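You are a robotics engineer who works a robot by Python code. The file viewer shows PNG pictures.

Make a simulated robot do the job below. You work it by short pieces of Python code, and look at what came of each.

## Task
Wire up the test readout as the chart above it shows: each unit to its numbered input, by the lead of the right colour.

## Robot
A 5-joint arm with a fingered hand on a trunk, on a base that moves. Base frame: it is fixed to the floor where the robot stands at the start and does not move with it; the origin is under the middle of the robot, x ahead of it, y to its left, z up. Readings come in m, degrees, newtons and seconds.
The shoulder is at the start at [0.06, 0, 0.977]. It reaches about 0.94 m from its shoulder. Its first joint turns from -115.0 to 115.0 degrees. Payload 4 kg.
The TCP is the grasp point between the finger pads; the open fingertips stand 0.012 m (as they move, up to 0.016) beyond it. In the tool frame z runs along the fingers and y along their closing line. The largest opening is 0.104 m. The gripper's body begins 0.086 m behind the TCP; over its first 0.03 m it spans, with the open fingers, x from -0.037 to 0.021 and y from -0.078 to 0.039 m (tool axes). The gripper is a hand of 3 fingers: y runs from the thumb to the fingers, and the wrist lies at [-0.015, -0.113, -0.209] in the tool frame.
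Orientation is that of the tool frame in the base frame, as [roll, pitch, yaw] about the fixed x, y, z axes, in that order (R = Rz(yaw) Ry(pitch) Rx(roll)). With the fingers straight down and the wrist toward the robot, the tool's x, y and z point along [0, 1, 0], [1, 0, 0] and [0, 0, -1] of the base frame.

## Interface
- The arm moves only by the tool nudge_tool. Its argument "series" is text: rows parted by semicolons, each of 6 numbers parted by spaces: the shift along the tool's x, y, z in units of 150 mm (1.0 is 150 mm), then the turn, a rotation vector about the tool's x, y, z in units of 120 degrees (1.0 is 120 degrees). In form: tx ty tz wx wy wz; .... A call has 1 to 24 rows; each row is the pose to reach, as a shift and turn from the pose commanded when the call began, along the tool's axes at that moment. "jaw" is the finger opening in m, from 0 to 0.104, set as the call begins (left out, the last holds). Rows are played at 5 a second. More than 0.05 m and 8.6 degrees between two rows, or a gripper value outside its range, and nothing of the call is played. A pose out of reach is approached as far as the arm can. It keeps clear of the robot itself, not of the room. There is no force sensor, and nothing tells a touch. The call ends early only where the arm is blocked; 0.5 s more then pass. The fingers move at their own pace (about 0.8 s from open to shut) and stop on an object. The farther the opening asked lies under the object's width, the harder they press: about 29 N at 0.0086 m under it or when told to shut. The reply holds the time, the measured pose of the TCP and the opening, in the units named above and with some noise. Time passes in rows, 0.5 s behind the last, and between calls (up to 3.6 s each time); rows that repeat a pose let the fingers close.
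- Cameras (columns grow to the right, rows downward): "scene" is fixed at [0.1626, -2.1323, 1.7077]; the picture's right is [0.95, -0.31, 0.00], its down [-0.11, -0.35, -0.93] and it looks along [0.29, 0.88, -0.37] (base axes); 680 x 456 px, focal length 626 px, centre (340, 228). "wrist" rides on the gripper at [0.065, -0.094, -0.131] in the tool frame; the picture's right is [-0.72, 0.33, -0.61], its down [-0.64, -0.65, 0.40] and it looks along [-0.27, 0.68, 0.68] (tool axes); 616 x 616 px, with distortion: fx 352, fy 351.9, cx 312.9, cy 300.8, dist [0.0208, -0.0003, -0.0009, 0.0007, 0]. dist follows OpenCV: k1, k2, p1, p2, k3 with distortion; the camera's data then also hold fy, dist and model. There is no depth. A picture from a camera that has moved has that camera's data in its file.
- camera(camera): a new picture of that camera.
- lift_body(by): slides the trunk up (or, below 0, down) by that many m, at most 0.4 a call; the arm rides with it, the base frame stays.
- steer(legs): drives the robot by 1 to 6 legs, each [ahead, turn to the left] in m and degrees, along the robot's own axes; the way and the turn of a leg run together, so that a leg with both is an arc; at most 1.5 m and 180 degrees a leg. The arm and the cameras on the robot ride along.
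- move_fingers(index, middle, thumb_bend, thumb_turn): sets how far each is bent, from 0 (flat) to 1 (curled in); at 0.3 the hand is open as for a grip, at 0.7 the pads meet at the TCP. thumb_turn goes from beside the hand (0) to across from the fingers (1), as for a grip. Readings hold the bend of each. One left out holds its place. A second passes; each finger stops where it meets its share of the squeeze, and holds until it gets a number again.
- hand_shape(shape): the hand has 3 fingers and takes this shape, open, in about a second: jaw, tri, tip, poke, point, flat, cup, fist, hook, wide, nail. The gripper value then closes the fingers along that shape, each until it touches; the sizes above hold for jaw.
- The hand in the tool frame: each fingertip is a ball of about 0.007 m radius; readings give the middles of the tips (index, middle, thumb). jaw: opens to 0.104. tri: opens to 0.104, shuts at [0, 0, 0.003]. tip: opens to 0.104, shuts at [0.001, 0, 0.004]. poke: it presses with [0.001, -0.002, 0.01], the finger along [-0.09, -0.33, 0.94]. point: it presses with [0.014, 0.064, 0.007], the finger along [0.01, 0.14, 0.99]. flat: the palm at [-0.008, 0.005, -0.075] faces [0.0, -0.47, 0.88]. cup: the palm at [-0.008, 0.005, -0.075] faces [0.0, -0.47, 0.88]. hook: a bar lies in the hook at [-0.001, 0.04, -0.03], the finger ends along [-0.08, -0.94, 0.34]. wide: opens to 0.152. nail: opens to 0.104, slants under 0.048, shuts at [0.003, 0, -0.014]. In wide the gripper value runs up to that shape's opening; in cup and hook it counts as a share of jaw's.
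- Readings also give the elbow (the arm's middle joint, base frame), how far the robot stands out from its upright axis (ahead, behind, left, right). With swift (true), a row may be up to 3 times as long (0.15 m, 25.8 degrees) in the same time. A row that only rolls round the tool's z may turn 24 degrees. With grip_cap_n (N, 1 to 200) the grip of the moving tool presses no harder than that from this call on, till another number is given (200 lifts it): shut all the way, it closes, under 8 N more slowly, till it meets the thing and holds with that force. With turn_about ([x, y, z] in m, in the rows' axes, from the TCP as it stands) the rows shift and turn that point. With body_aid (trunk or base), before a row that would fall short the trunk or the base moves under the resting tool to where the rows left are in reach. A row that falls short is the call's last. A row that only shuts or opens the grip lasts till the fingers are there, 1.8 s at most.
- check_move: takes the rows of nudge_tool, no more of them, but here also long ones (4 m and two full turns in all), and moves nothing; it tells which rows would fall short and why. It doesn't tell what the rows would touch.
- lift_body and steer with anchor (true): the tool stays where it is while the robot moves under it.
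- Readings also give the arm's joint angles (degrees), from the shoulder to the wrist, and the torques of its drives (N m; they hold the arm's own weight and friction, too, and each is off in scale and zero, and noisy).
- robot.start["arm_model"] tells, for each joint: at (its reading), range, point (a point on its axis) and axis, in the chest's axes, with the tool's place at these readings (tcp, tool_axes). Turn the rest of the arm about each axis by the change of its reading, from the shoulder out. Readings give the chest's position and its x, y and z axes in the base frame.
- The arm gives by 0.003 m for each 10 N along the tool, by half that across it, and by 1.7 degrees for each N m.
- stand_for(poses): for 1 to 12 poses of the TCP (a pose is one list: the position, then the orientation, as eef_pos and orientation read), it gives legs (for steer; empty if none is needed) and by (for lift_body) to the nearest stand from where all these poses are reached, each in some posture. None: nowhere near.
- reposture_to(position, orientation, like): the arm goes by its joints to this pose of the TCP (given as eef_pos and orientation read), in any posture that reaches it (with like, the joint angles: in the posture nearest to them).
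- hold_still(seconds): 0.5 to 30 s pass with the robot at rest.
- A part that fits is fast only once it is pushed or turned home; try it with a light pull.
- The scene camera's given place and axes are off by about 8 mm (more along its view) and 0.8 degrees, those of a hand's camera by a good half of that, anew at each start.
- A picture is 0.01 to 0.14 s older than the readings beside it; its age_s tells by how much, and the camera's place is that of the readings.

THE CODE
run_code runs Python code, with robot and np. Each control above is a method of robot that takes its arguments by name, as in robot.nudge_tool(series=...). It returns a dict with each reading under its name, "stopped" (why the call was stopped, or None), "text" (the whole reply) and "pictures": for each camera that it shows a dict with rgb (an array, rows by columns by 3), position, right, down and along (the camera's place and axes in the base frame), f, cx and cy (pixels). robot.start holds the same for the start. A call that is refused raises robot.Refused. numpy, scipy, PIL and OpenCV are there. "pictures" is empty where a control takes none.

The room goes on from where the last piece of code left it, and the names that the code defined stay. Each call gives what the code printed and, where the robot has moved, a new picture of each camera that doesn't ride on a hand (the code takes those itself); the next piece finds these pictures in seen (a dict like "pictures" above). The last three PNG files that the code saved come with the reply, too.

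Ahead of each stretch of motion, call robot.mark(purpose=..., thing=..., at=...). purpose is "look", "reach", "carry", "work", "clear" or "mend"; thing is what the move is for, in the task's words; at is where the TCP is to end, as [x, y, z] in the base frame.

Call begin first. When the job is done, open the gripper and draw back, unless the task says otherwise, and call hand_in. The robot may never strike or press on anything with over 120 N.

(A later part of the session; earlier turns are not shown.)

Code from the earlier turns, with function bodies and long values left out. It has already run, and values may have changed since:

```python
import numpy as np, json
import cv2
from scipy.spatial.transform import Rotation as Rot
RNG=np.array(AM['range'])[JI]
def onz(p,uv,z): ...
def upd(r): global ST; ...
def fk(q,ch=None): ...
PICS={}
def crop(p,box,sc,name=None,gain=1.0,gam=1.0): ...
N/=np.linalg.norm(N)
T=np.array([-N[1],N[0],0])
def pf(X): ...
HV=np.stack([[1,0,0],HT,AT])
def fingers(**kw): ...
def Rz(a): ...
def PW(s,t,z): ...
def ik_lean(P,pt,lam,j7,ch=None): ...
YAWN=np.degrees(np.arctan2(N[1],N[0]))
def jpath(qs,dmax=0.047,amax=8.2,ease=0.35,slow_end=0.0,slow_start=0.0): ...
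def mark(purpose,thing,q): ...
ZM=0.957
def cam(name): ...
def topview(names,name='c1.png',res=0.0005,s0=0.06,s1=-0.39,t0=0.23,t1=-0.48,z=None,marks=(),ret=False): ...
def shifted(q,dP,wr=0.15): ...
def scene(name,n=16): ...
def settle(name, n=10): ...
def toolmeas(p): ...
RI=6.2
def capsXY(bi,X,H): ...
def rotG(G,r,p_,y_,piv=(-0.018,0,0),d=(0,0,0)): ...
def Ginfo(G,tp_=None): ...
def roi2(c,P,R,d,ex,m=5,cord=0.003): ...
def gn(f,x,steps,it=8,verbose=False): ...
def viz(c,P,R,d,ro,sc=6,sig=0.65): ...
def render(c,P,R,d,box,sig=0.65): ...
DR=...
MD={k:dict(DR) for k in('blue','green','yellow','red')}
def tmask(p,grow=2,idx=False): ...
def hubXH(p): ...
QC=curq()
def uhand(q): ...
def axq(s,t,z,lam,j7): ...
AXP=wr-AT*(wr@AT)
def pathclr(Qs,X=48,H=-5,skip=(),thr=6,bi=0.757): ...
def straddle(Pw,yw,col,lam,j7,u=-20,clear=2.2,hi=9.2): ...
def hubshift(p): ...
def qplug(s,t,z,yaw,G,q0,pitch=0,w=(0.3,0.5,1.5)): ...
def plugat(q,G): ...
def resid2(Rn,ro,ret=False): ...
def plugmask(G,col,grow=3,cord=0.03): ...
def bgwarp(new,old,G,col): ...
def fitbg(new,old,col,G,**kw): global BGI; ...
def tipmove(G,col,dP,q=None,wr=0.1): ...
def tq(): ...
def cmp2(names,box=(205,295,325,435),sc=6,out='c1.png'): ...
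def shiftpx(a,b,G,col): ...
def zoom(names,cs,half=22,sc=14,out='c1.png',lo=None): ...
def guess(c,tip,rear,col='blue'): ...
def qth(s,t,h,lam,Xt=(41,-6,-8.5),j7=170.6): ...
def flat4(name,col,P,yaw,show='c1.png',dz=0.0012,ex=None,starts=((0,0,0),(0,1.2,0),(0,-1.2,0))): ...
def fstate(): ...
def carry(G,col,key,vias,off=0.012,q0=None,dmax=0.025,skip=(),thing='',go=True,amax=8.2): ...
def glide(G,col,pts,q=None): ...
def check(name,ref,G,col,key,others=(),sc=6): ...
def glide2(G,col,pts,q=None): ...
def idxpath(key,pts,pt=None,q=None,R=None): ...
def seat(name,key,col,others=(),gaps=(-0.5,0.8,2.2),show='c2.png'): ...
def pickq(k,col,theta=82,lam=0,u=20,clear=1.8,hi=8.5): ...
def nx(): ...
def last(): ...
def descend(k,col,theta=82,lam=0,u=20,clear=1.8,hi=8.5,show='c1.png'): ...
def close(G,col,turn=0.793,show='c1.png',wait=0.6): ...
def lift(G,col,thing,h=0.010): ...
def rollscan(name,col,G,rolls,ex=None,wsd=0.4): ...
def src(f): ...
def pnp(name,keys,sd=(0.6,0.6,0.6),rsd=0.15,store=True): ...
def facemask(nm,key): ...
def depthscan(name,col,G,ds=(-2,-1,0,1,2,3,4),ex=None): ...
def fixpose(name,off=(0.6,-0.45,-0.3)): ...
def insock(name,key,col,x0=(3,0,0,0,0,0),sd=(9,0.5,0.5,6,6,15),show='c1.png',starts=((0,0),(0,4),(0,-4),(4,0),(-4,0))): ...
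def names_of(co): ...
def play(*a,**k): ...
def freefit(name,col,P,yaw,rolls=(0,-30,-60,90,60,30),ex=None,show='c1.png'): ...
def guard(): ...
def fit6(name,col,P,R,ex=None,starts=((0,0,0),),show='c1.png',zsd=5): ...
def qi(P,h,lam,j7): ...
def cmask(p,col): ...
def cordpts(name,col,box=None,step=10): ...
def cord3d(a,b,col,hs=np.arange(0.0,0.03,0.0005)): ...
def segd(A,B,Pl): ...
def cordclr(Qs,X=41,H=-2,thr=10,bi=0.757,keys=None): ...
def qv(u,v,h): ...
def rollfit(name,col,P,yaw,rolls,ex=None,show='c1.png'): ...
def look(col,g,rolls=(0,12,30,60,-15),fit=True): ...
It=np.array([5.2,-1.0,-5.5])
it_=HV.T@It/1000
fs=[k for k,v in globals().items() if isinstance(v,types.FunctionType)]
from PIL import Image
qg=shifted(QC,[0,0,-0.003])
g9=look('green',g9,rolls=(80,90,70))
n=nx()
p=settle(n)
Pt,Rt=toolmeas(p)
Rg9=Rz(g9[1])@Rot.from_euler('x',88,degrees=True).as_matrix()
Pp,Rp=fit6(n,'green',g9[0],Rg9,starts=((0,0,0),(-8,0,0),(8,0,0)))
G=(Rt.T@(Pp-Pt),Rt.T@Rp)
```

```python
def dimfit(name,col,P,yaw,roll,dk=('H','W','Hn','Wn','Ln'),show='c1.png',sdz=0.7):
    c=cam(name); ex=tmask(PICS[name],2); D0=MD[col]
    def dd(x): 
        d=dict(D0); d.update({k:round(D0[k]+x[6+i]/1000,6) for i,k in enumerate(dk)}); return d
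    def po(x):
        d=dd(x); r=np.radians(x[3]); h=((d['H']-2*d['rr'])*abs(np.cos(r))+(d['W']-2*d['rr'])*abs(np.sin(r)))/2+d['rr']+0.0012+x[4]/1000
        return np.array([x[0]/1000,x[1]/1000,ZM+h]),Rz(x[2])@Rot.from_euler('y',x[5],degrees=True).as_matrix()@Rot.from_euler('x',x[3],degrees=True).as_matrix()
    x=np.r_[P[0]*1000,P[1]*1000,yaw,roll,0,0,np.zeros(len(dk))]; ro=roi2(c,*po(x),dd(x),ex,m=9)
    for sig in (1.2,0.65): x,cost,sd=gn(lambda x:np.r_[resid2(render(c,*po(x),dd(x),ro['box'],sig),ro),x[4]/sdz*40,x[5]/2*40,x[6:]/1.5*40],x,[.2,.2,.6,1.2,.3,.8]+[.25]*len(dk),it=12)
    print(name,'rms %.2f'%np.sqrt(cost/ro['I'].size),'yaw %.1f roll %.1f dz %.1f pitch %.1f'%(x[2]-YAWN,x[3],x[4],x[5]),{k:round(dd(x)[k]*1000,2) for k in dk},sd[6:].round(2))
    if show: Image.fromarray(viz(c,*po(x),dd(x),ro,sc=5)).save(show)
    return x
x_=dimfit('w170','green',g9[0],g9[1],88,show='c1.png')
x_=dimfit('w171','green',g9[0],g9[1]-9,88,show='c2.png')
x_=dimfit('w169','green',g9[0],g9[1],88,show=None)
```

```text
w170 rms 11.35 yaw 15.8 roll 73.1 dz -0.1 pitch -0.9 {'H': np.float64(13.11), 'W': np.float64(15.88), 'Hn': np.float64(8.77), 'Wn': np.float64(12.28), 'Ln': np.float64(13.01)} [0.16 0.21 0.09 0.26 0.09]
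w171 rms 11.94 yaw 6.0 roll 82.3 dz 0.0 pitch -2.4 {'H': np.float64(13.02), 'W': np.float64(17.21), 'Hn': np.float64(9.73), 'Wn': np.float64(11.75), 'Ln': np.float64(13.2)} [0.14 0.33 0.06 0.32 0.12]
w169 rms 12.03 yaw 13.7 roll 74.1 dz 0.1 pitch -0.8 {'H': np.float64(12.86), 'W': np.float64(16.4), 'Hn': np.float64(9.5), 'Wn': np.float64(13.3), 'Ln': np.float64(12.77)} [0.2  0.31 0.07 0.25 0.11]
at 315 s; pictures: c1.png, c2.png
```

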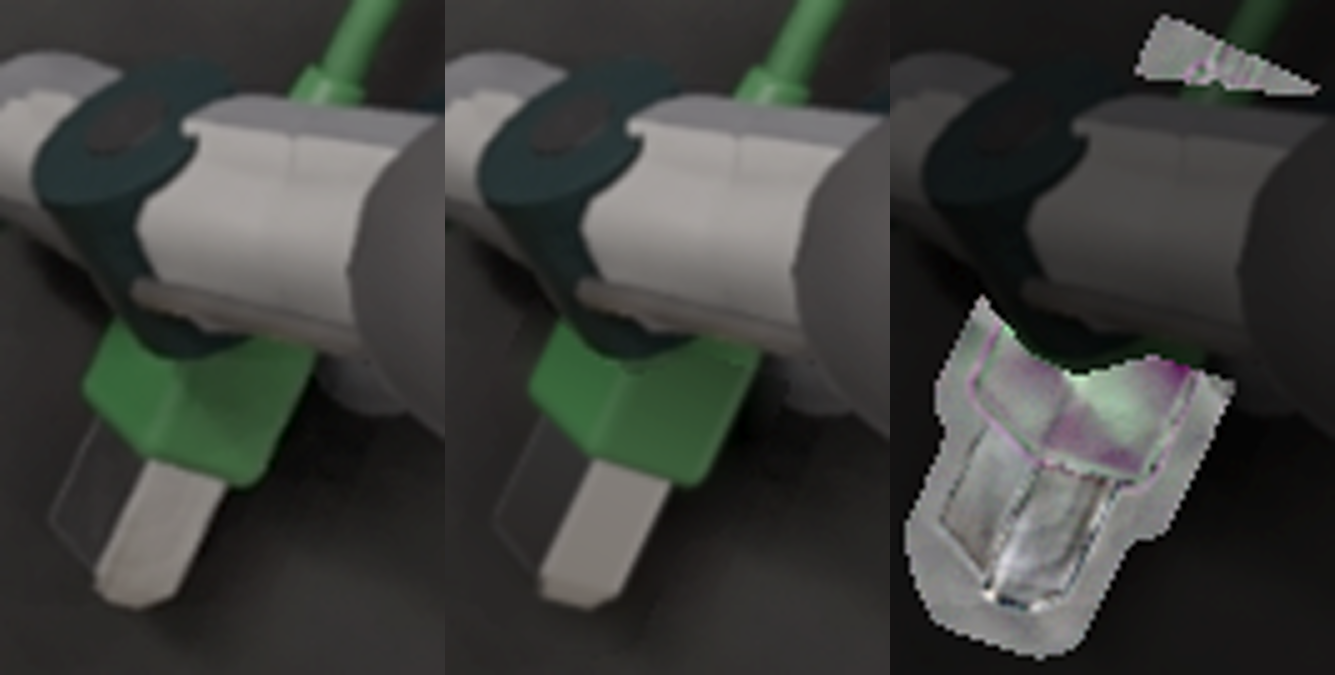

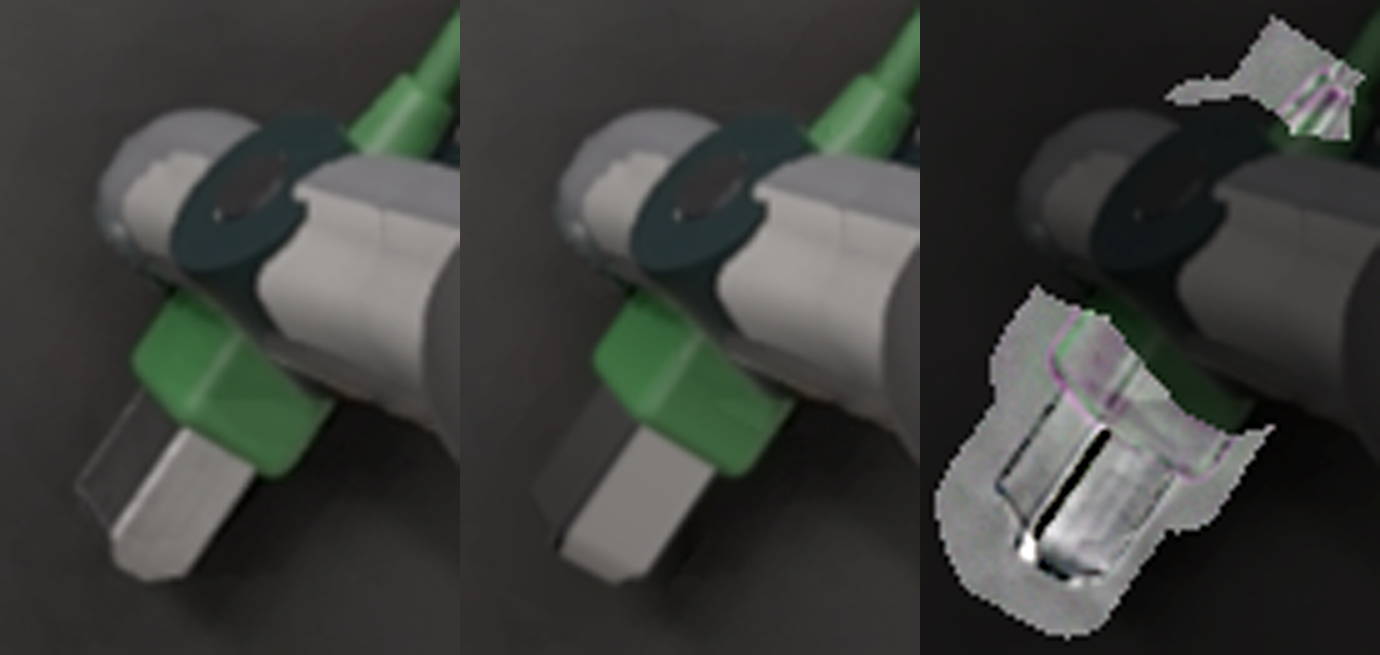

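```python
DR2=dict(DR); DR2.update(H=0.0128,Hn=0.0081,Ln=0.0130,tp=0.001)
for k in ('blue','green','yellow','red'): MD[k]=dict(DR2)
ref=last(); qa=shifted(QC,[-0.002,0,0.012]); mark('mend','green lead, right plug',qa); play(jpath([QC,qa],dmax=0.005)); print(fstate()); n=nx(); p=settle(n)
print('hub',hubXH(p)); cmp2([ref,n],out='c2.png',box=(195,290,325,435),sc=5)
vi=[axq(-.085,-.115,1.04,0,-165),axq(-.13,-.15,1.07,0,-140),axq(-.21,-.19,1.07,-10,-105),axq(-.29,-.225,1.06,-25,-78),axq(-.335,-.25,1.045,-42,-68)]
Qs=jpath([QC]+vi,dmax=0.03,slow_start=0.008); print(len(Qs),[v.round(0) for v in vi]); print(pathclr(Qs,28,-4,thr=15),cordclr(Qs,28,-4,thr=20))
print([plugat(v,G) for v in vi])
```

```text
t 315.7 rows 4 stopped None | err mm [-0.6 -0.5  0.2] deg [ 0.03 -0.14  0.47] | q [ -10.    51.4   83.1   45.4 -171.2] gap 0.0089
([0.74, 1.0, 0.73, 0.86], [[4.4, -0.6, -3.6], [27.7, -4.5, -4.9]])
hub [26.4 -6.1]
20 [array([  -7.,   46.,   82.,   52., -165.]), array([  -4.,   36.,   94.,   50., -140.]), array([   1.,   31.,  104.,   55., -105.]), array([  7.,  31., 109.,  65., -78.]), array([ 12.,  40., 105.,  77., -68.])]
[(14.6, 'th1', 'mat', 0)] []
[(array([-0.0346, -0.1523,  1.0496]), array([-3.6, -4.6, 83.4])), (array([-0.1032, -0.2067,  1.0796]), array([-31.8,  -4.6,  83.4])), (array([-0.2236, -0.2508,  1.082 ]), array([-70.9,  -1.2,  74. ])), (array([-0.3281, -0.2687,  1.0859]), array([-101.4,   -7.3,   58.4])), (array([-0.3721, -0.2831,  1.0845]), array([-111.9,  -15. ,   42. ]))]
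at 316 s; pictures: scene, c2.png
```

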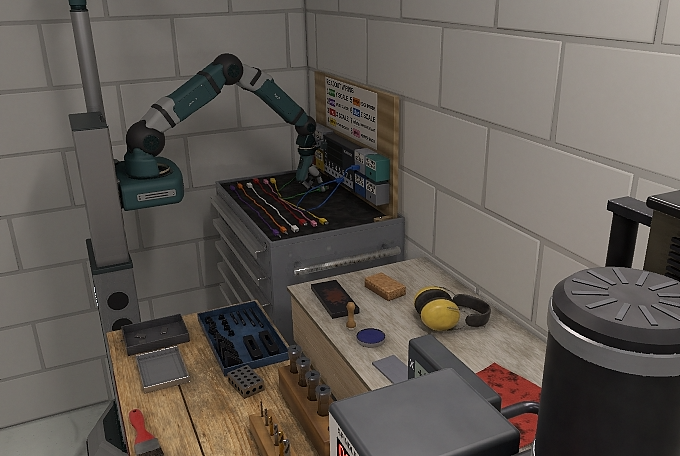

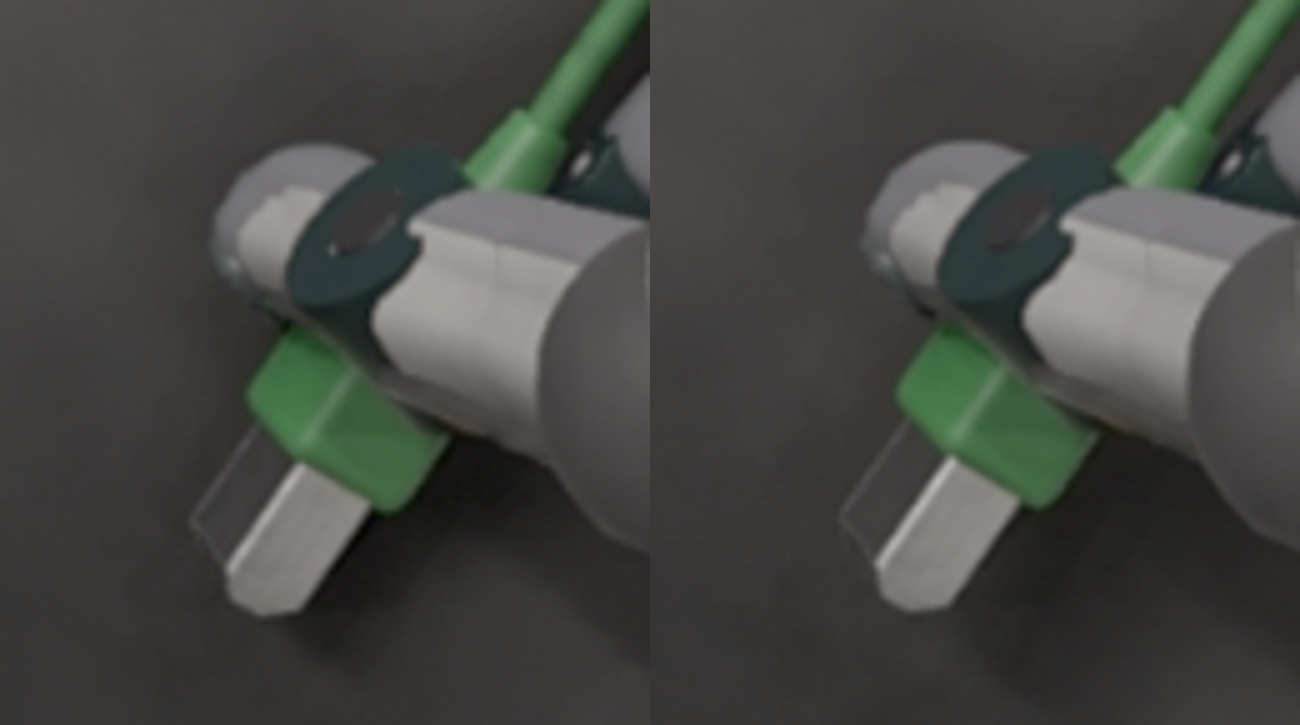

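```python
vi=[axq(-.085,-.115,1.04,0,-165),axq(-.13,-.145,1.065,0,-140),axq(-.20,-.185,1.06,-10,-105),axq(-.26,-.22,1.04,-28,-78),axq(-.295,-.245,1.015,-50,-66)]
Qs=jpath([QC]+vi,dmax=0.025,slow_start=0.008,slow_end=0.008); print(len(Qs),[v.round(0) for v in vi]); print(pathclr(Qs,28,-4,thr=20),cordclr(Qs,28,-4,thr=20))
print([plugat(v,G) for v in vi])
P_,R_=fk(vi[-1]); print('wrist',pf(P_+R_@[-0.015,-0.113,-0.209]))
```

```text
21 [array([  -7.,   46.,   82.,   52., -165.]), array([  -4.,   36.,   94.,   49., -140.]), array([   0.,   33.,  102.,   55., -105.]), array([  5.,  39.,  99.,  69., -78.]), array([ 10.,  54.,  88.,  88., -66.])]
[(14.5, 'th1', 'mat', 0), (16.3, 'th1', 'boot i6', 3), (19.5, 'idx1', 'mat', 0)] [(18.1, 'th1', 'blue i6', 3)]
[(array([-0.0346, -0.1523,  1.0496]), array([-3.6, -4.6, 83.4])), (array([-0.1027, -0.2015,  1.0746]), array([-31.3,  -4.6,  83.4])), (array([-0.2129, -0.246 ,  1.072 ]), array([-70.2,  -1.2,  74. ])), (array([-0.2957, -0.2646,  1.0675]), array([-99.8,  -7.5,  55.4])), (array([-0.3258, -0.2785,  1.0592]), array([-109. ,  -17.8,   34. ]))]
wrist [-0.1177 -0.2756  1.166 ]
at 316 s; pictures: none, as the robot has not moved
```

```python
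mark('mend','green lead',vi[-1]); play(Qs); print(fstate()); n=nx(); p=settle(n); crop(p,(0,0,616,616),1.6,'c1.png',gam=0.7)
c=scene('s_a'); crop(c,(210,150,400,250),7,'c2.png',gam=0.7);
```

```text
t 320.3 rows 21 stopped None | err mm [-0.1 -0.7  0.2] deg [ 0.09 -0.27 -0.03] | q [ 10.   53.4  88.4  87.9 -66.1] gap 0.0088
([0.74, 1.0, 0.73, 0.86], [[4.4, -0.6, -3.6], [27.6, -3.5, -3.5]])
at 320 s; pictures: scene, c1.png, c2.png
```

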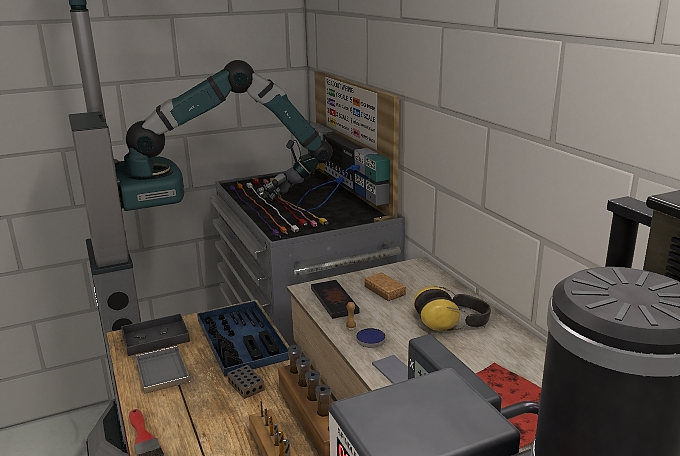

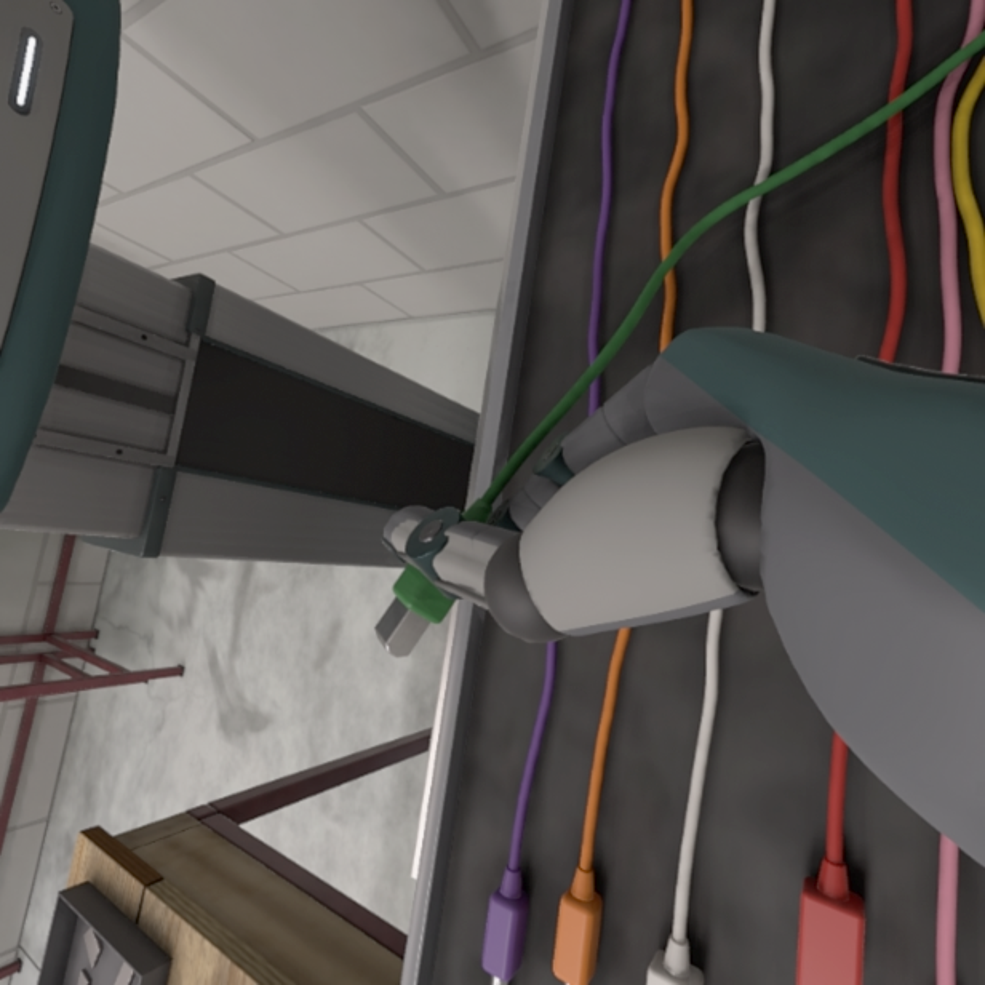

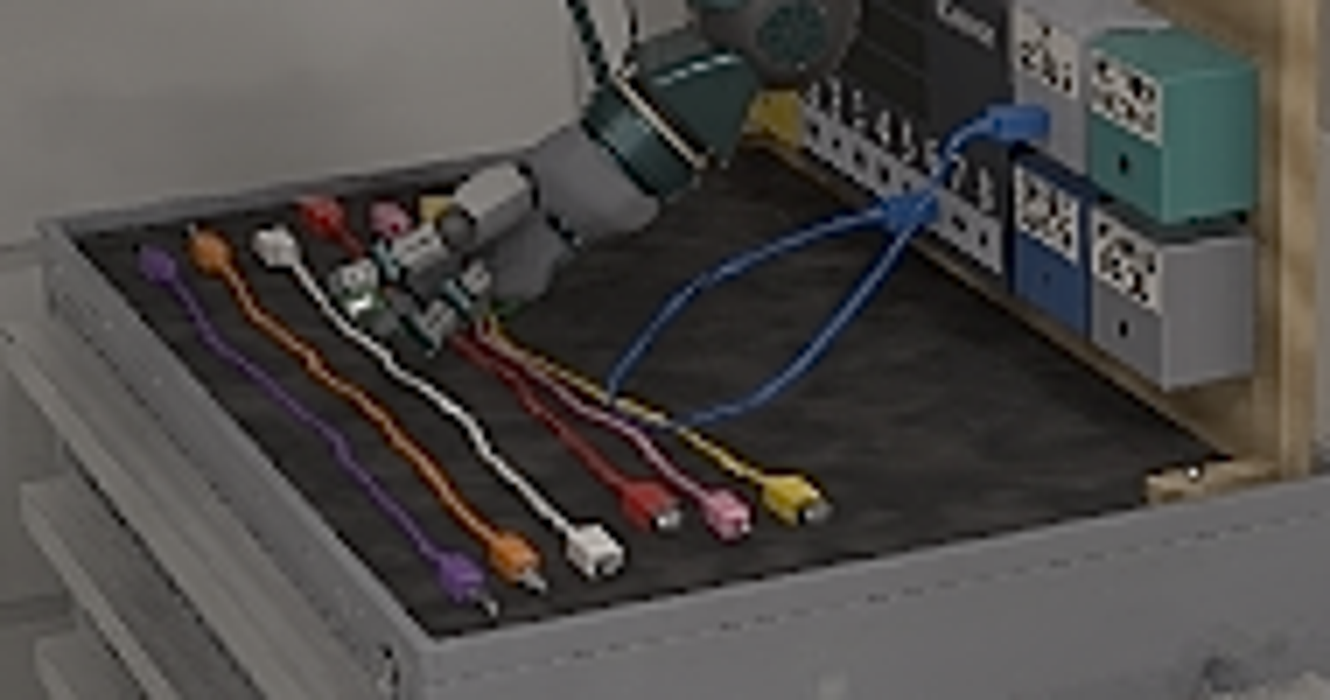

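```python
topview([last()],'c1.png',res=0.0005,s0=-0.12,s1=-0.39,t0=0.1,t1=-0.46)
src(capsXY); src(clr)
```

```text
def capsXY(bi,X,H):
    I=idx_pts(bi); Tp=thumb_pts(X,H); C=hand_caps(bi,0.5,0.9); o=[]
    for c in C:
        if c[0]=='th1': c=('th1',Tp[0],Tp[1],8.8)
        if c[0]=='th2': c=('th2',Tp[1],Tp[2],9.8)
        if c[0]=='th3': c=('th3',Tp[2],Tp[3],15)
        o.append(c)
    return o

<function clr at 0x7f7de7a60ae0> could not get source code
at 320 s; pictures: c1.png
```

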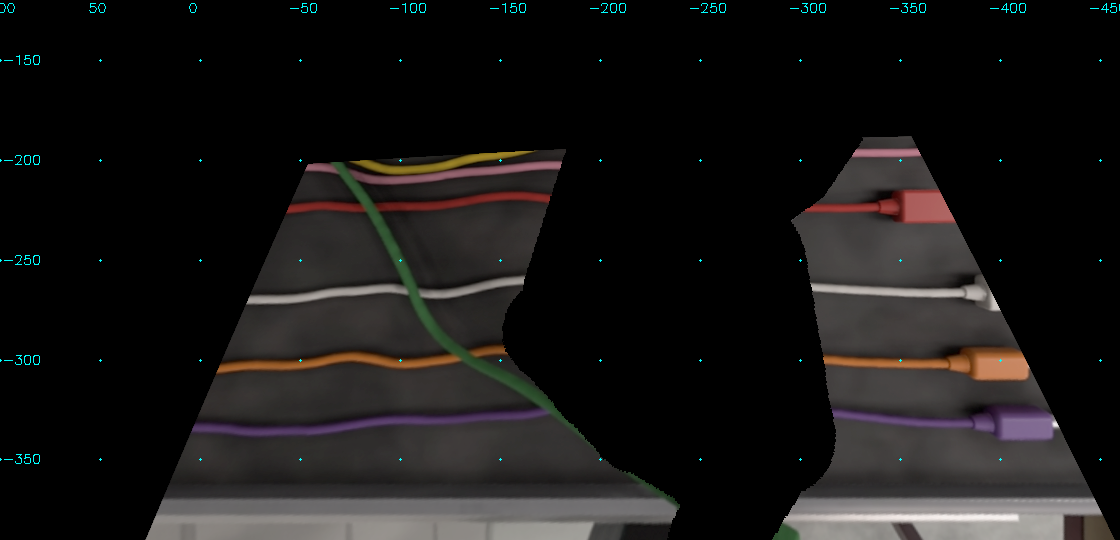

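```python
def qkey(s,t,z,yaw,lam,G,j7=-120):
    for _ in range(5):
        q=ik_lean(PW(s,t,z),G[0],lam,np.clip(j7,-171.3,171.3))[0]; u=Rz(YAWN).T@fk(q)[1]@G[1][:,0]; j7+=(np.degrees(np.arctan2(u[1],u[0]))-yaw+180)%360-180
    return q
G=rotG(G,0,0,0); 
Pp,Rp=fit6('w172','green',*(lambda Pt,Rt:(Pt+Rt@G[0],Rt@G[1]))(*toolmeas(PICS['w172'])),zsd=1.0,show=None)
# height in the hand from the pinch on the mat
Pt,Rt=toolmeas(PICS['w171']); Pp,Rp=fit6('w171','green',np.r_[g9[0][:2],ZM+0.0105],Rz(g9[1]-9)@Rot.from_euler('x',84,degrees=True).as_matrix(),zsd=0.5,show=None); G=(Rt.T@(Pp-Pt),Rt.T@Rp); Ginfo(G)
vi=[qkey(-.335,-.205,1.11,-80,-22,G),qkey(-.305,-.135,1.125,-47,-3,G),qkey(-.205,-.115,1.065,-22,0,G),qkey(-.125,-.112,1.0,-13,0,G),qkey(-.10,-.112,ZM+0.0125,-12,0,G)]
Qs=jpath([QC]+vi,dmax=0.03,slow_start=0.01,slow_end=0.005); print(len(Qs),[v.round(0) for v in vi]); print(pathclr(Qs,28,-4,thr=12),cordclr(Qs,42,-4,thr=20)); print([plugat(v,G) for v in vi])
```

```text
[-0.0381 -0.1123  0.9841] h 24.2 [ 5.2 -3.1 77.1] rms 12.14
[-0.0354 -0.1121  0.9705] h 10.6 [ 6.  -3.2 77.9] rms 12.27
theta 85.3 nose down -3.1 left side down -77.4 front XHD [ 14.  -20.2  -5.3] index [-18.8   1.6 -11. ] thumb [-17.8  -3.4  11.8]
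22 [array([ -6.,  22., 116.,  64., -88.]), array([ -18.,    9.,  126.,   48., -110.]), array([ -16.,   24.,  116.,   40., -137.]), array([ -13.,   41.,  101.,   38., -149.]), array([ -13.,   47.,   95.,   38., -151.])]
[(0.8, 'th1', 'mat', 21), (5.8, 'idx1', 'mat', 21), (7.1, 'idx2', 'mat', 21)] []
[(array([-0.335, -0.205,  1.11 ]), array([-80. ,  -1.8,  55.8])), (array([-0.305, -0.135,  1.125]), array([-47. ,  -1.9,  75.1])), (array([-0.205, -0.115,  1.065]), array([-22. ,  -3.1,  77.8])), (array([-0.125, -0.112,  1.   ]), array([-13. ,  -3.1,  77.8])), (array([-0.1   , -0.112 ,  0.9724]), array([-12. ,  -3.1,  77.8]))]
at 320 s; pictures: none, as the robot has not moved
```

```python
vi[-1]=qkey(-.10,-.112,ZM+0.0135,-12,0,G)
Qs=jpath([QC]+vi,dmax=0.03,slow_start=0.01,slow_end=0.005)
mark('mend','green lead',vi[-1]); play(Qs); print(fstate(),tq()); n=nx(); p=settle(n); crop(p,(0,0,616,616),1.6,'c1.png',gam=0.7)
c=scene('s_a'); crop(c,(210,150,400,250),7,'c2.png',gam=0.7);
```

```text
t 324.9 rows 22 stopped None | err mm [-0.7 -1.2 -0.5] deg [ 0.06 -0.1   0.28] | q [ -12.6   46.3   95.6   38.  -150.9] gap 0.0087
([0.74, 1.0, 0.74, 0.86], [[4.4, -0.6, -3.6], [28.2, -2.0, -3.6]]) [  1.18 -21.53  -5.53  -0.3   -0.22]
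settled after 2
at 325 s; pictures: scene, c1.png, c2.png
```

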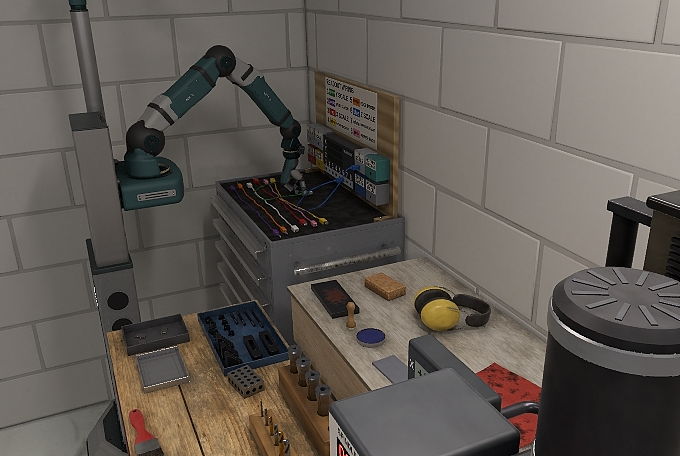

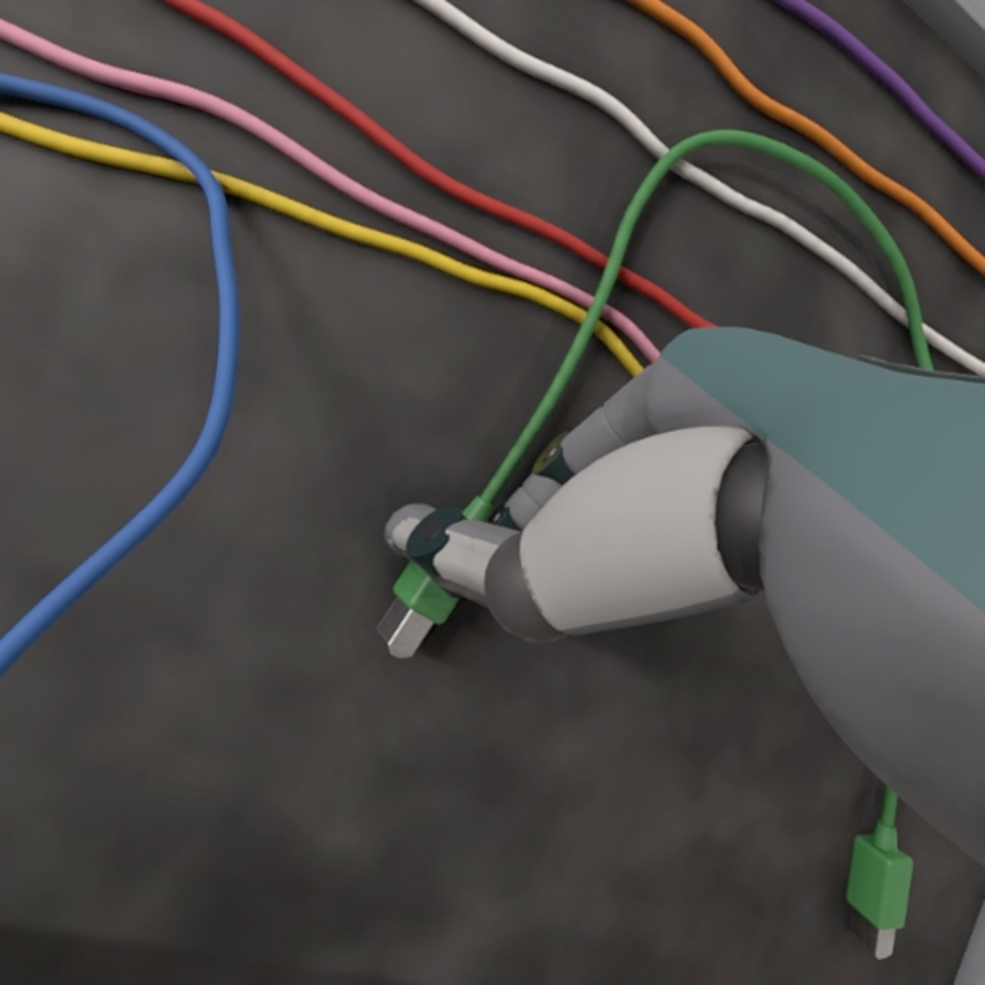

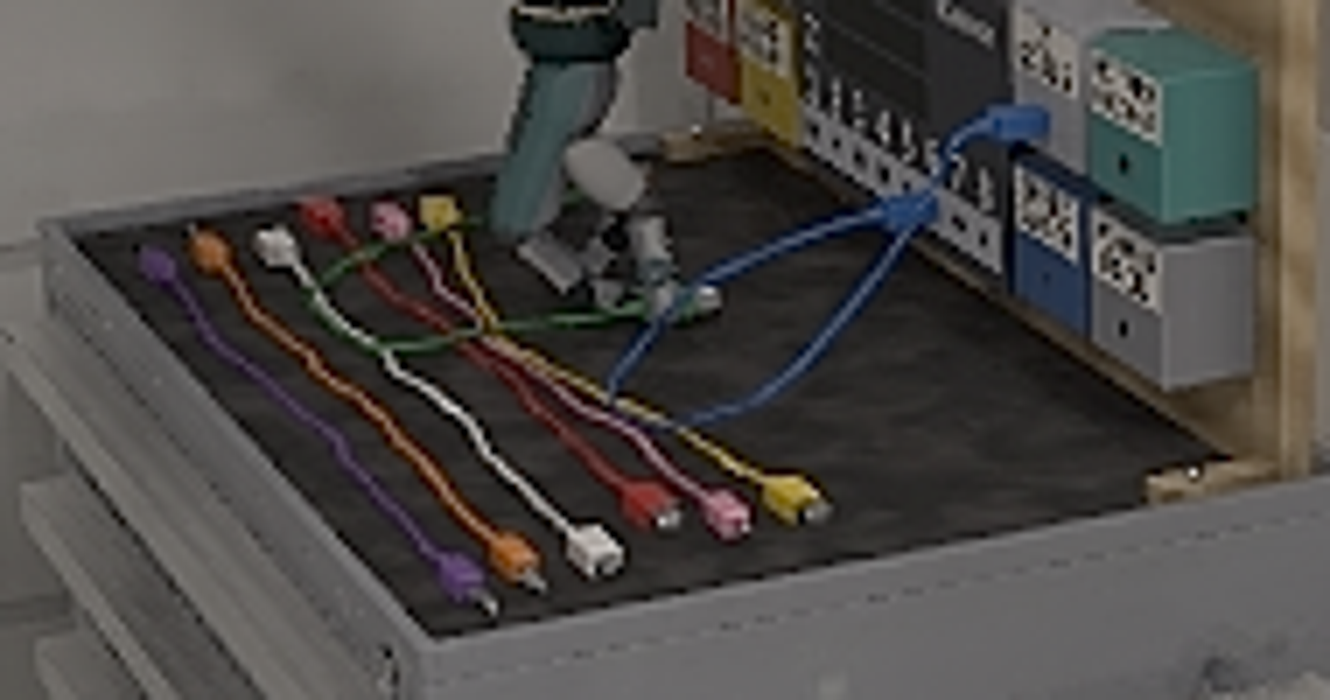

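```python
c=cam(last()); PL=onz(c,[550,578],ZM+0.01) if False else None
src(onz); 
Pt,Rt=toolmeas(PICS[last()]); P_=Pt+Rt@G[0]; g9=(P_,YAWN-12,80)
fingers(thumb_turn=0.66); g9=look('green',g9,rolls=(80,90,0,40))
```

```text
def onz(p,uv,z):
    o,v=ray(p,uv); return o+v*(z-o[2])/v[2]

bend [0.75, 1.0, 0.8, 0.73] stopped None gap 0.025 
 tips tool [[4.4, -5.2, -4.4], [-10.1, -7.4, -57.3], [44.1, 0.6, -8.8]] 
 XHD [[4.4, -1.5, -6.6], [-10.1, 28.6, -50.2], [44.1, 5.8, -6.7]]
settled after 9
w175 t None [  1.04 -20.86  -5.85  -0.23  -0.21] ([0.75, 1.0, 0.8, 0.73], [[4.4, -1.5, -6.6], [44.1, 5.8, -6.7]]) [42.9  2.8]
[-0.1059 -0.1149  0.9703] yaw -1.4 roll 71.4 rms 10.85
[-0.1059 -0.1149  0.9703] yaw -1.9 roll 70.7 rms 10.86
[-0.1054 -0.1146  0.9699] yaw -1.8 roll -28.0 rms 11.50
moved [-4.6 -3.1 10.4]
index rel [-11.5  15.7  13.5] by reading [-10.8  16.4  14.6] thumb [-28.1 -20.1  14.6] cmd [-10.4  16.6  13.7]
at 326 s; pictures: scene, c2.png, c1.png
```

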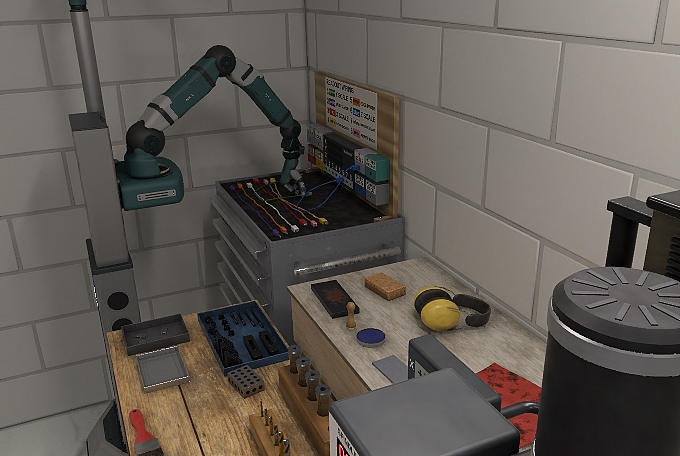

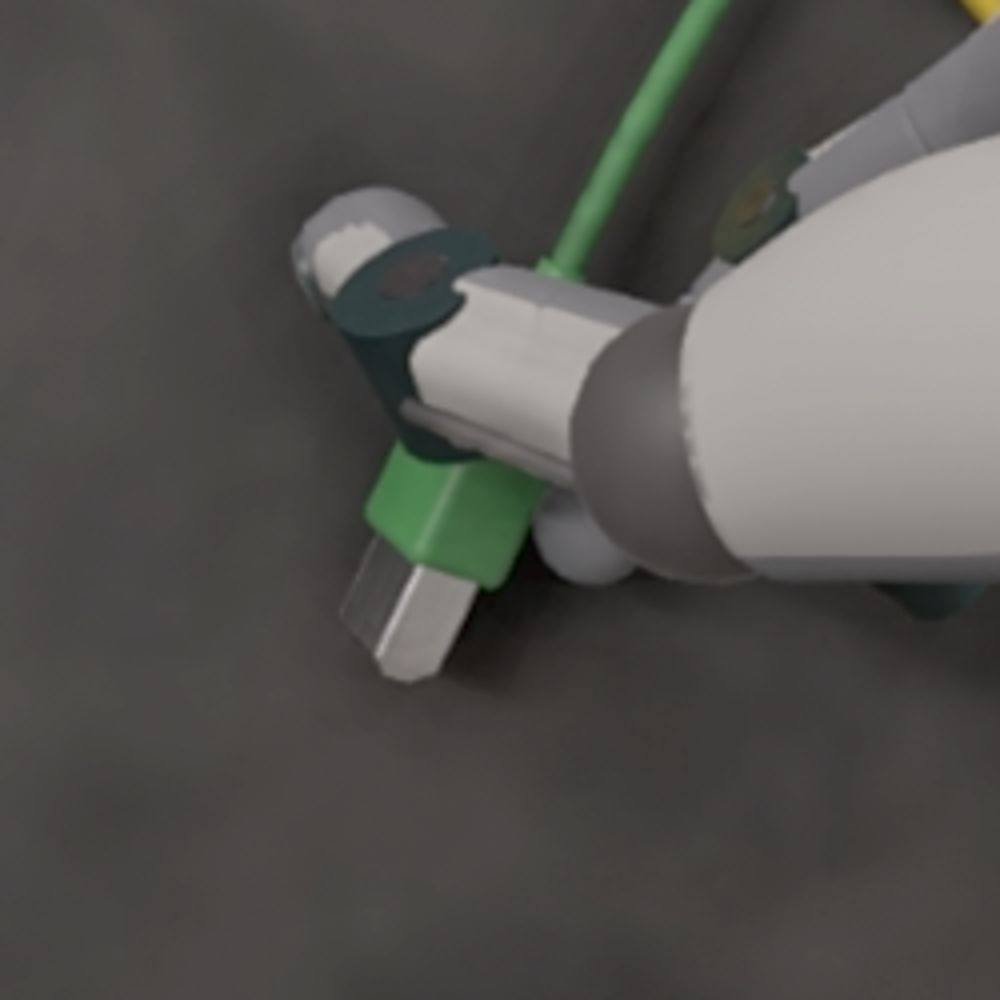

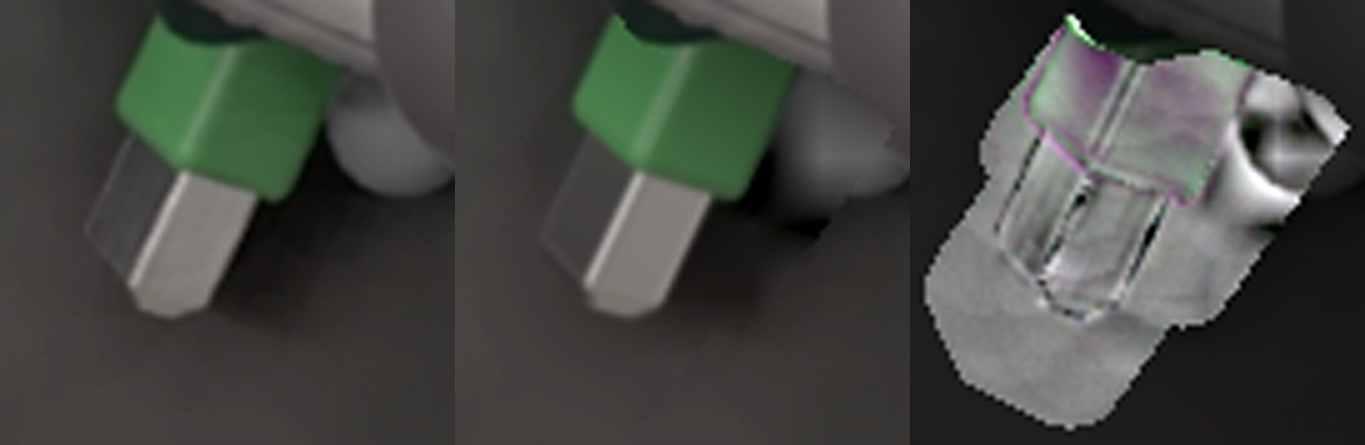

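```python
def dimfit2(items,col,dk=('H','W','Hn','Wn','Ln'),it=10,show='c1.png'):
    "shared sizes over several pictures; items: (name,P,yaw,roll) with the roll fixed"
    D0=MD[col]; cs=[cam(i[0]) for i in items]; n=len(dk)
    def dd(x): d=dict(D0); d.update({k:round(D0[k]+x[i]/1000,6) for i,k in enumerate(dk)}); return d
    def po(x,j):
        d=dd(x); y=x[n+4*j:n+4*j+4]; h=(d['W'] if items[j][3] else d['H'])/2+0.0009+y[3]/1000
        return np.array([y[0]/1000,y[1]/1000,ZM+h]),Rz(y[2])@Rot.from_euler('x',items[j][3],degrees=True).as_matrix()
    x=np.r_[np.zeros(n),np.concatenate([[i[1][0]*1000,i[1][1]*1000,i[2],0] for i in items])]
    ros=[roi2(cs[j],*po(x,j),dd(x),tmask(PICS[items[j][0]],2)|EXM.get(items[j][0],0),m=7) for j in range(len(items))]
    for sig in (1.2,0.65): x,cost,sd=gn(lambda x:np.concatenate([resid2(render(cs[j],*po(x,j),dd(x),ros[j]['box'],sig),ros[j]) for j in range(len(items))]+[x[n+3::4]/0.7*40,x[:n]/2*40]),x,[.25]*n+[.2,.2,.6,.3]*len(items),it=it)
    print('rms %.2f'%np.sqrt(cost/sum(r['I'].size for r in ros)),{k:round(float(dd(x)[k])*1000,2) for k in dk},x[n+3::4].round(1))
    if show: Image.fromarray(viz(cs[-1],*po(x,len(items)-1),dd(x),ros[-1],sc=5)).save(show)
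    return x
EXM={}
M=np.zeros((616,616),np.uint8); cv2.circle(M,(298,363),16,1,-1); EXM['w175']=M
x_=dimfit2([('w175',g9[0],g9[1],90)],'green')
x_=dimfit2([('w175',g9[0],g9[1],75)],'green',show='c2.png')
crop(PICS['w175'],(500,490,600,610),7,'c3.png',gam=0.65);
```

```text
rms 13.84 {'H': 13.58, 'W': 21.85, 'Hn': 8.69, 'Wn': 19.43, 'Ln': 12.45} [0.3]
rms 11.68 {'H': 12.52, 'W': 17.25, 'Hn': 8.72, 'Wn': 13.15, 'Ln': 13.11} [-0.]
at 326 s; pictures: c1.png, c2.png, c3.png
```

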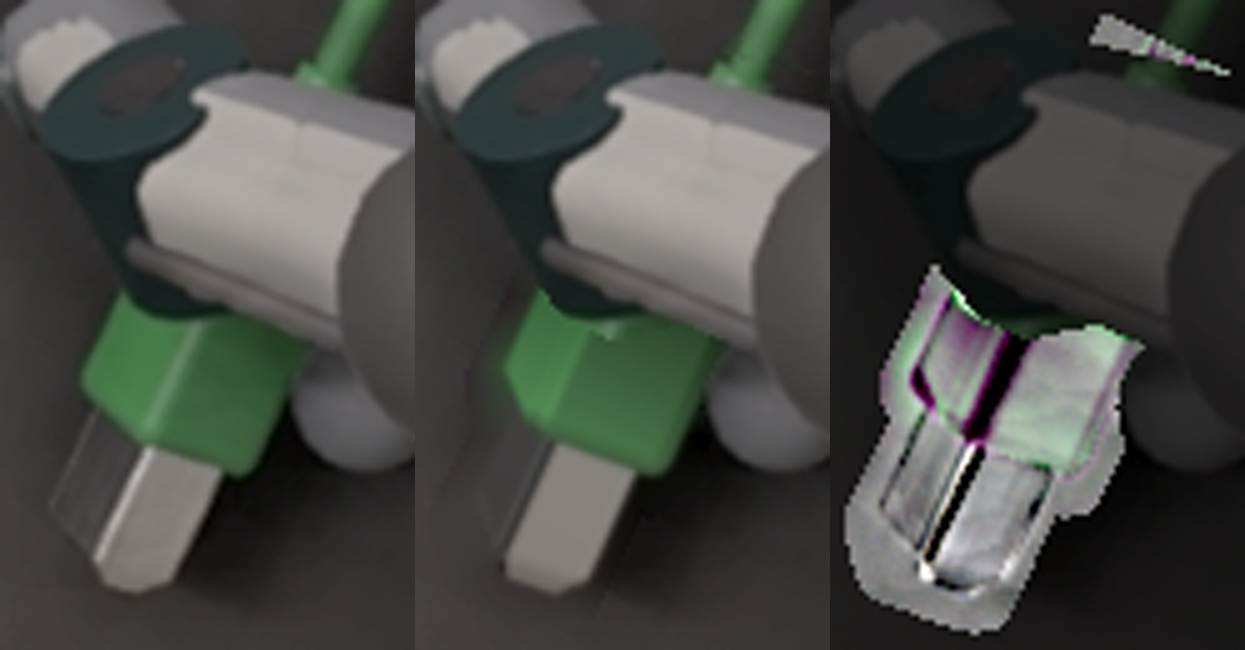

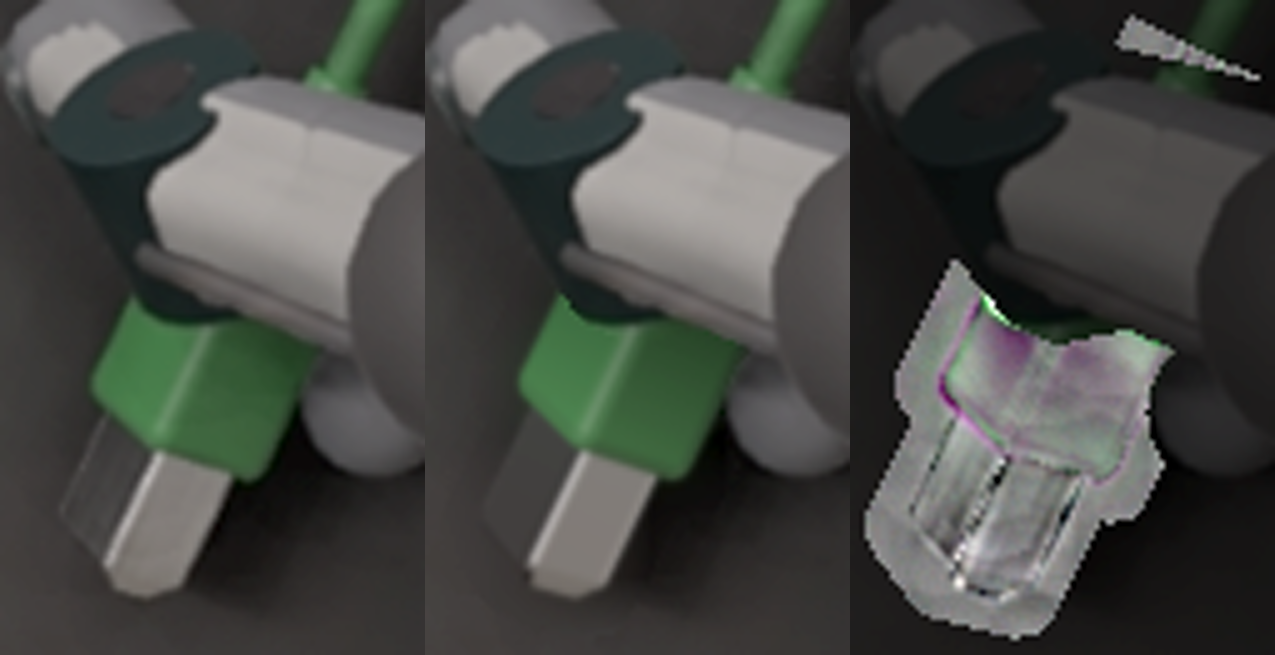

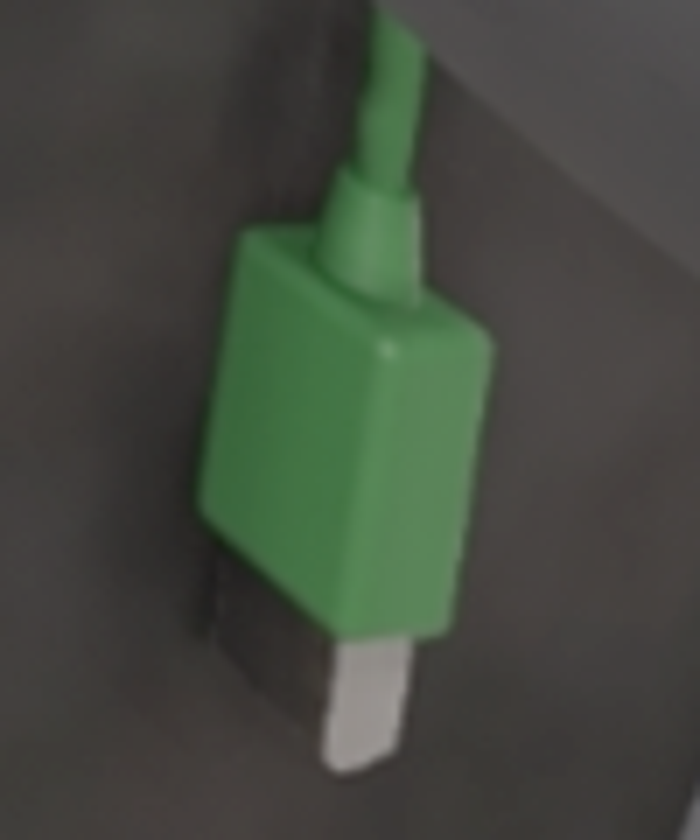

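```python
gR=g9; Rg=Rz(gR[1]); lam=0; j7=QC[4]-6
qa=qv(-13,19.5,19.5); mark('mend','green lead, right plug',qa); play(jpath([QC,qa],dmax=0.006)); fingers(thumb_bend=0.702,thumb_turn=0.66)
g9=look('green',g9,rolls=(72,90,0,40))
c=cam(last()); PL=onz(c,[550,574],ZM+0.009); PB=onz(c,[553,522],ZM+0.009); yL=np.degrees(np.arctan2(*(PL-PB)[[1,0]])); gL=rollfit(last(),'green',PL,yL,(90,70,110),ex=np.zeros((616,616),np.uint8),show='c3.png')
```

```text
t 326.7 rows 2 stopped None | err mm [-0.6 -0.3 -0.5] deg [ 0.09 -0.24  0.12] | q [ -12.8   44.9   96.9   37.9 -156.7] gap 0.0254
bend [0.75, 1.0, 0.75, 0.75] stopped None gap 0.0212 
 tips tool [[5.0, -4.4, -4.1], [-10.1, -7.4, -57.3], [41.0, -9.5, -2.9]] 
 XHD [[5.0, -1.0, -5.9], [-10.1, 28.6, -50.2], [41.0, -5.8, -8.0]]
settled after 2
w176 t None [  1.22 -20.63  -5.9   -0.25  -0.19] ([0.75, 1.0, 0.75, 0.75], [[5.0, -1.0, -5.9], [41.0, -5.8, -8.0]]) [41.1 -4.6]
[-0.1057 -0.1147  0.9703] yaw -1.6 roll 70.5 rms 11.44
[-0.1058 -0.1147  0.9703] yaw -1.5 roll 70.6 rms 11.44
[-0.1057 -0.1147  0.9703] yaw -1.6 roll 70.6 rms 11.44
moved [ 0.1  0.2 10.4]
index rel [-13.7  19.2  19.2] by reading [-13.7  19.4  19.6] thumb [-14.6 -16.9  21.7] cmd [-13.2  19.3  19.5]
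[-0.0781  0.1277  0.9702] yaw 31.7 roll 73.9 rms 9.82
[-0.0771  0.1291  0.9701] yaw 26.0 roll 75.9 rms 9.92
[-0.0726  0.133   0.9705] yaw 32.3 roll 43.7 rms 10.18
at 328 s; pictures: scene, c2.png, c1.png, c3.png
```

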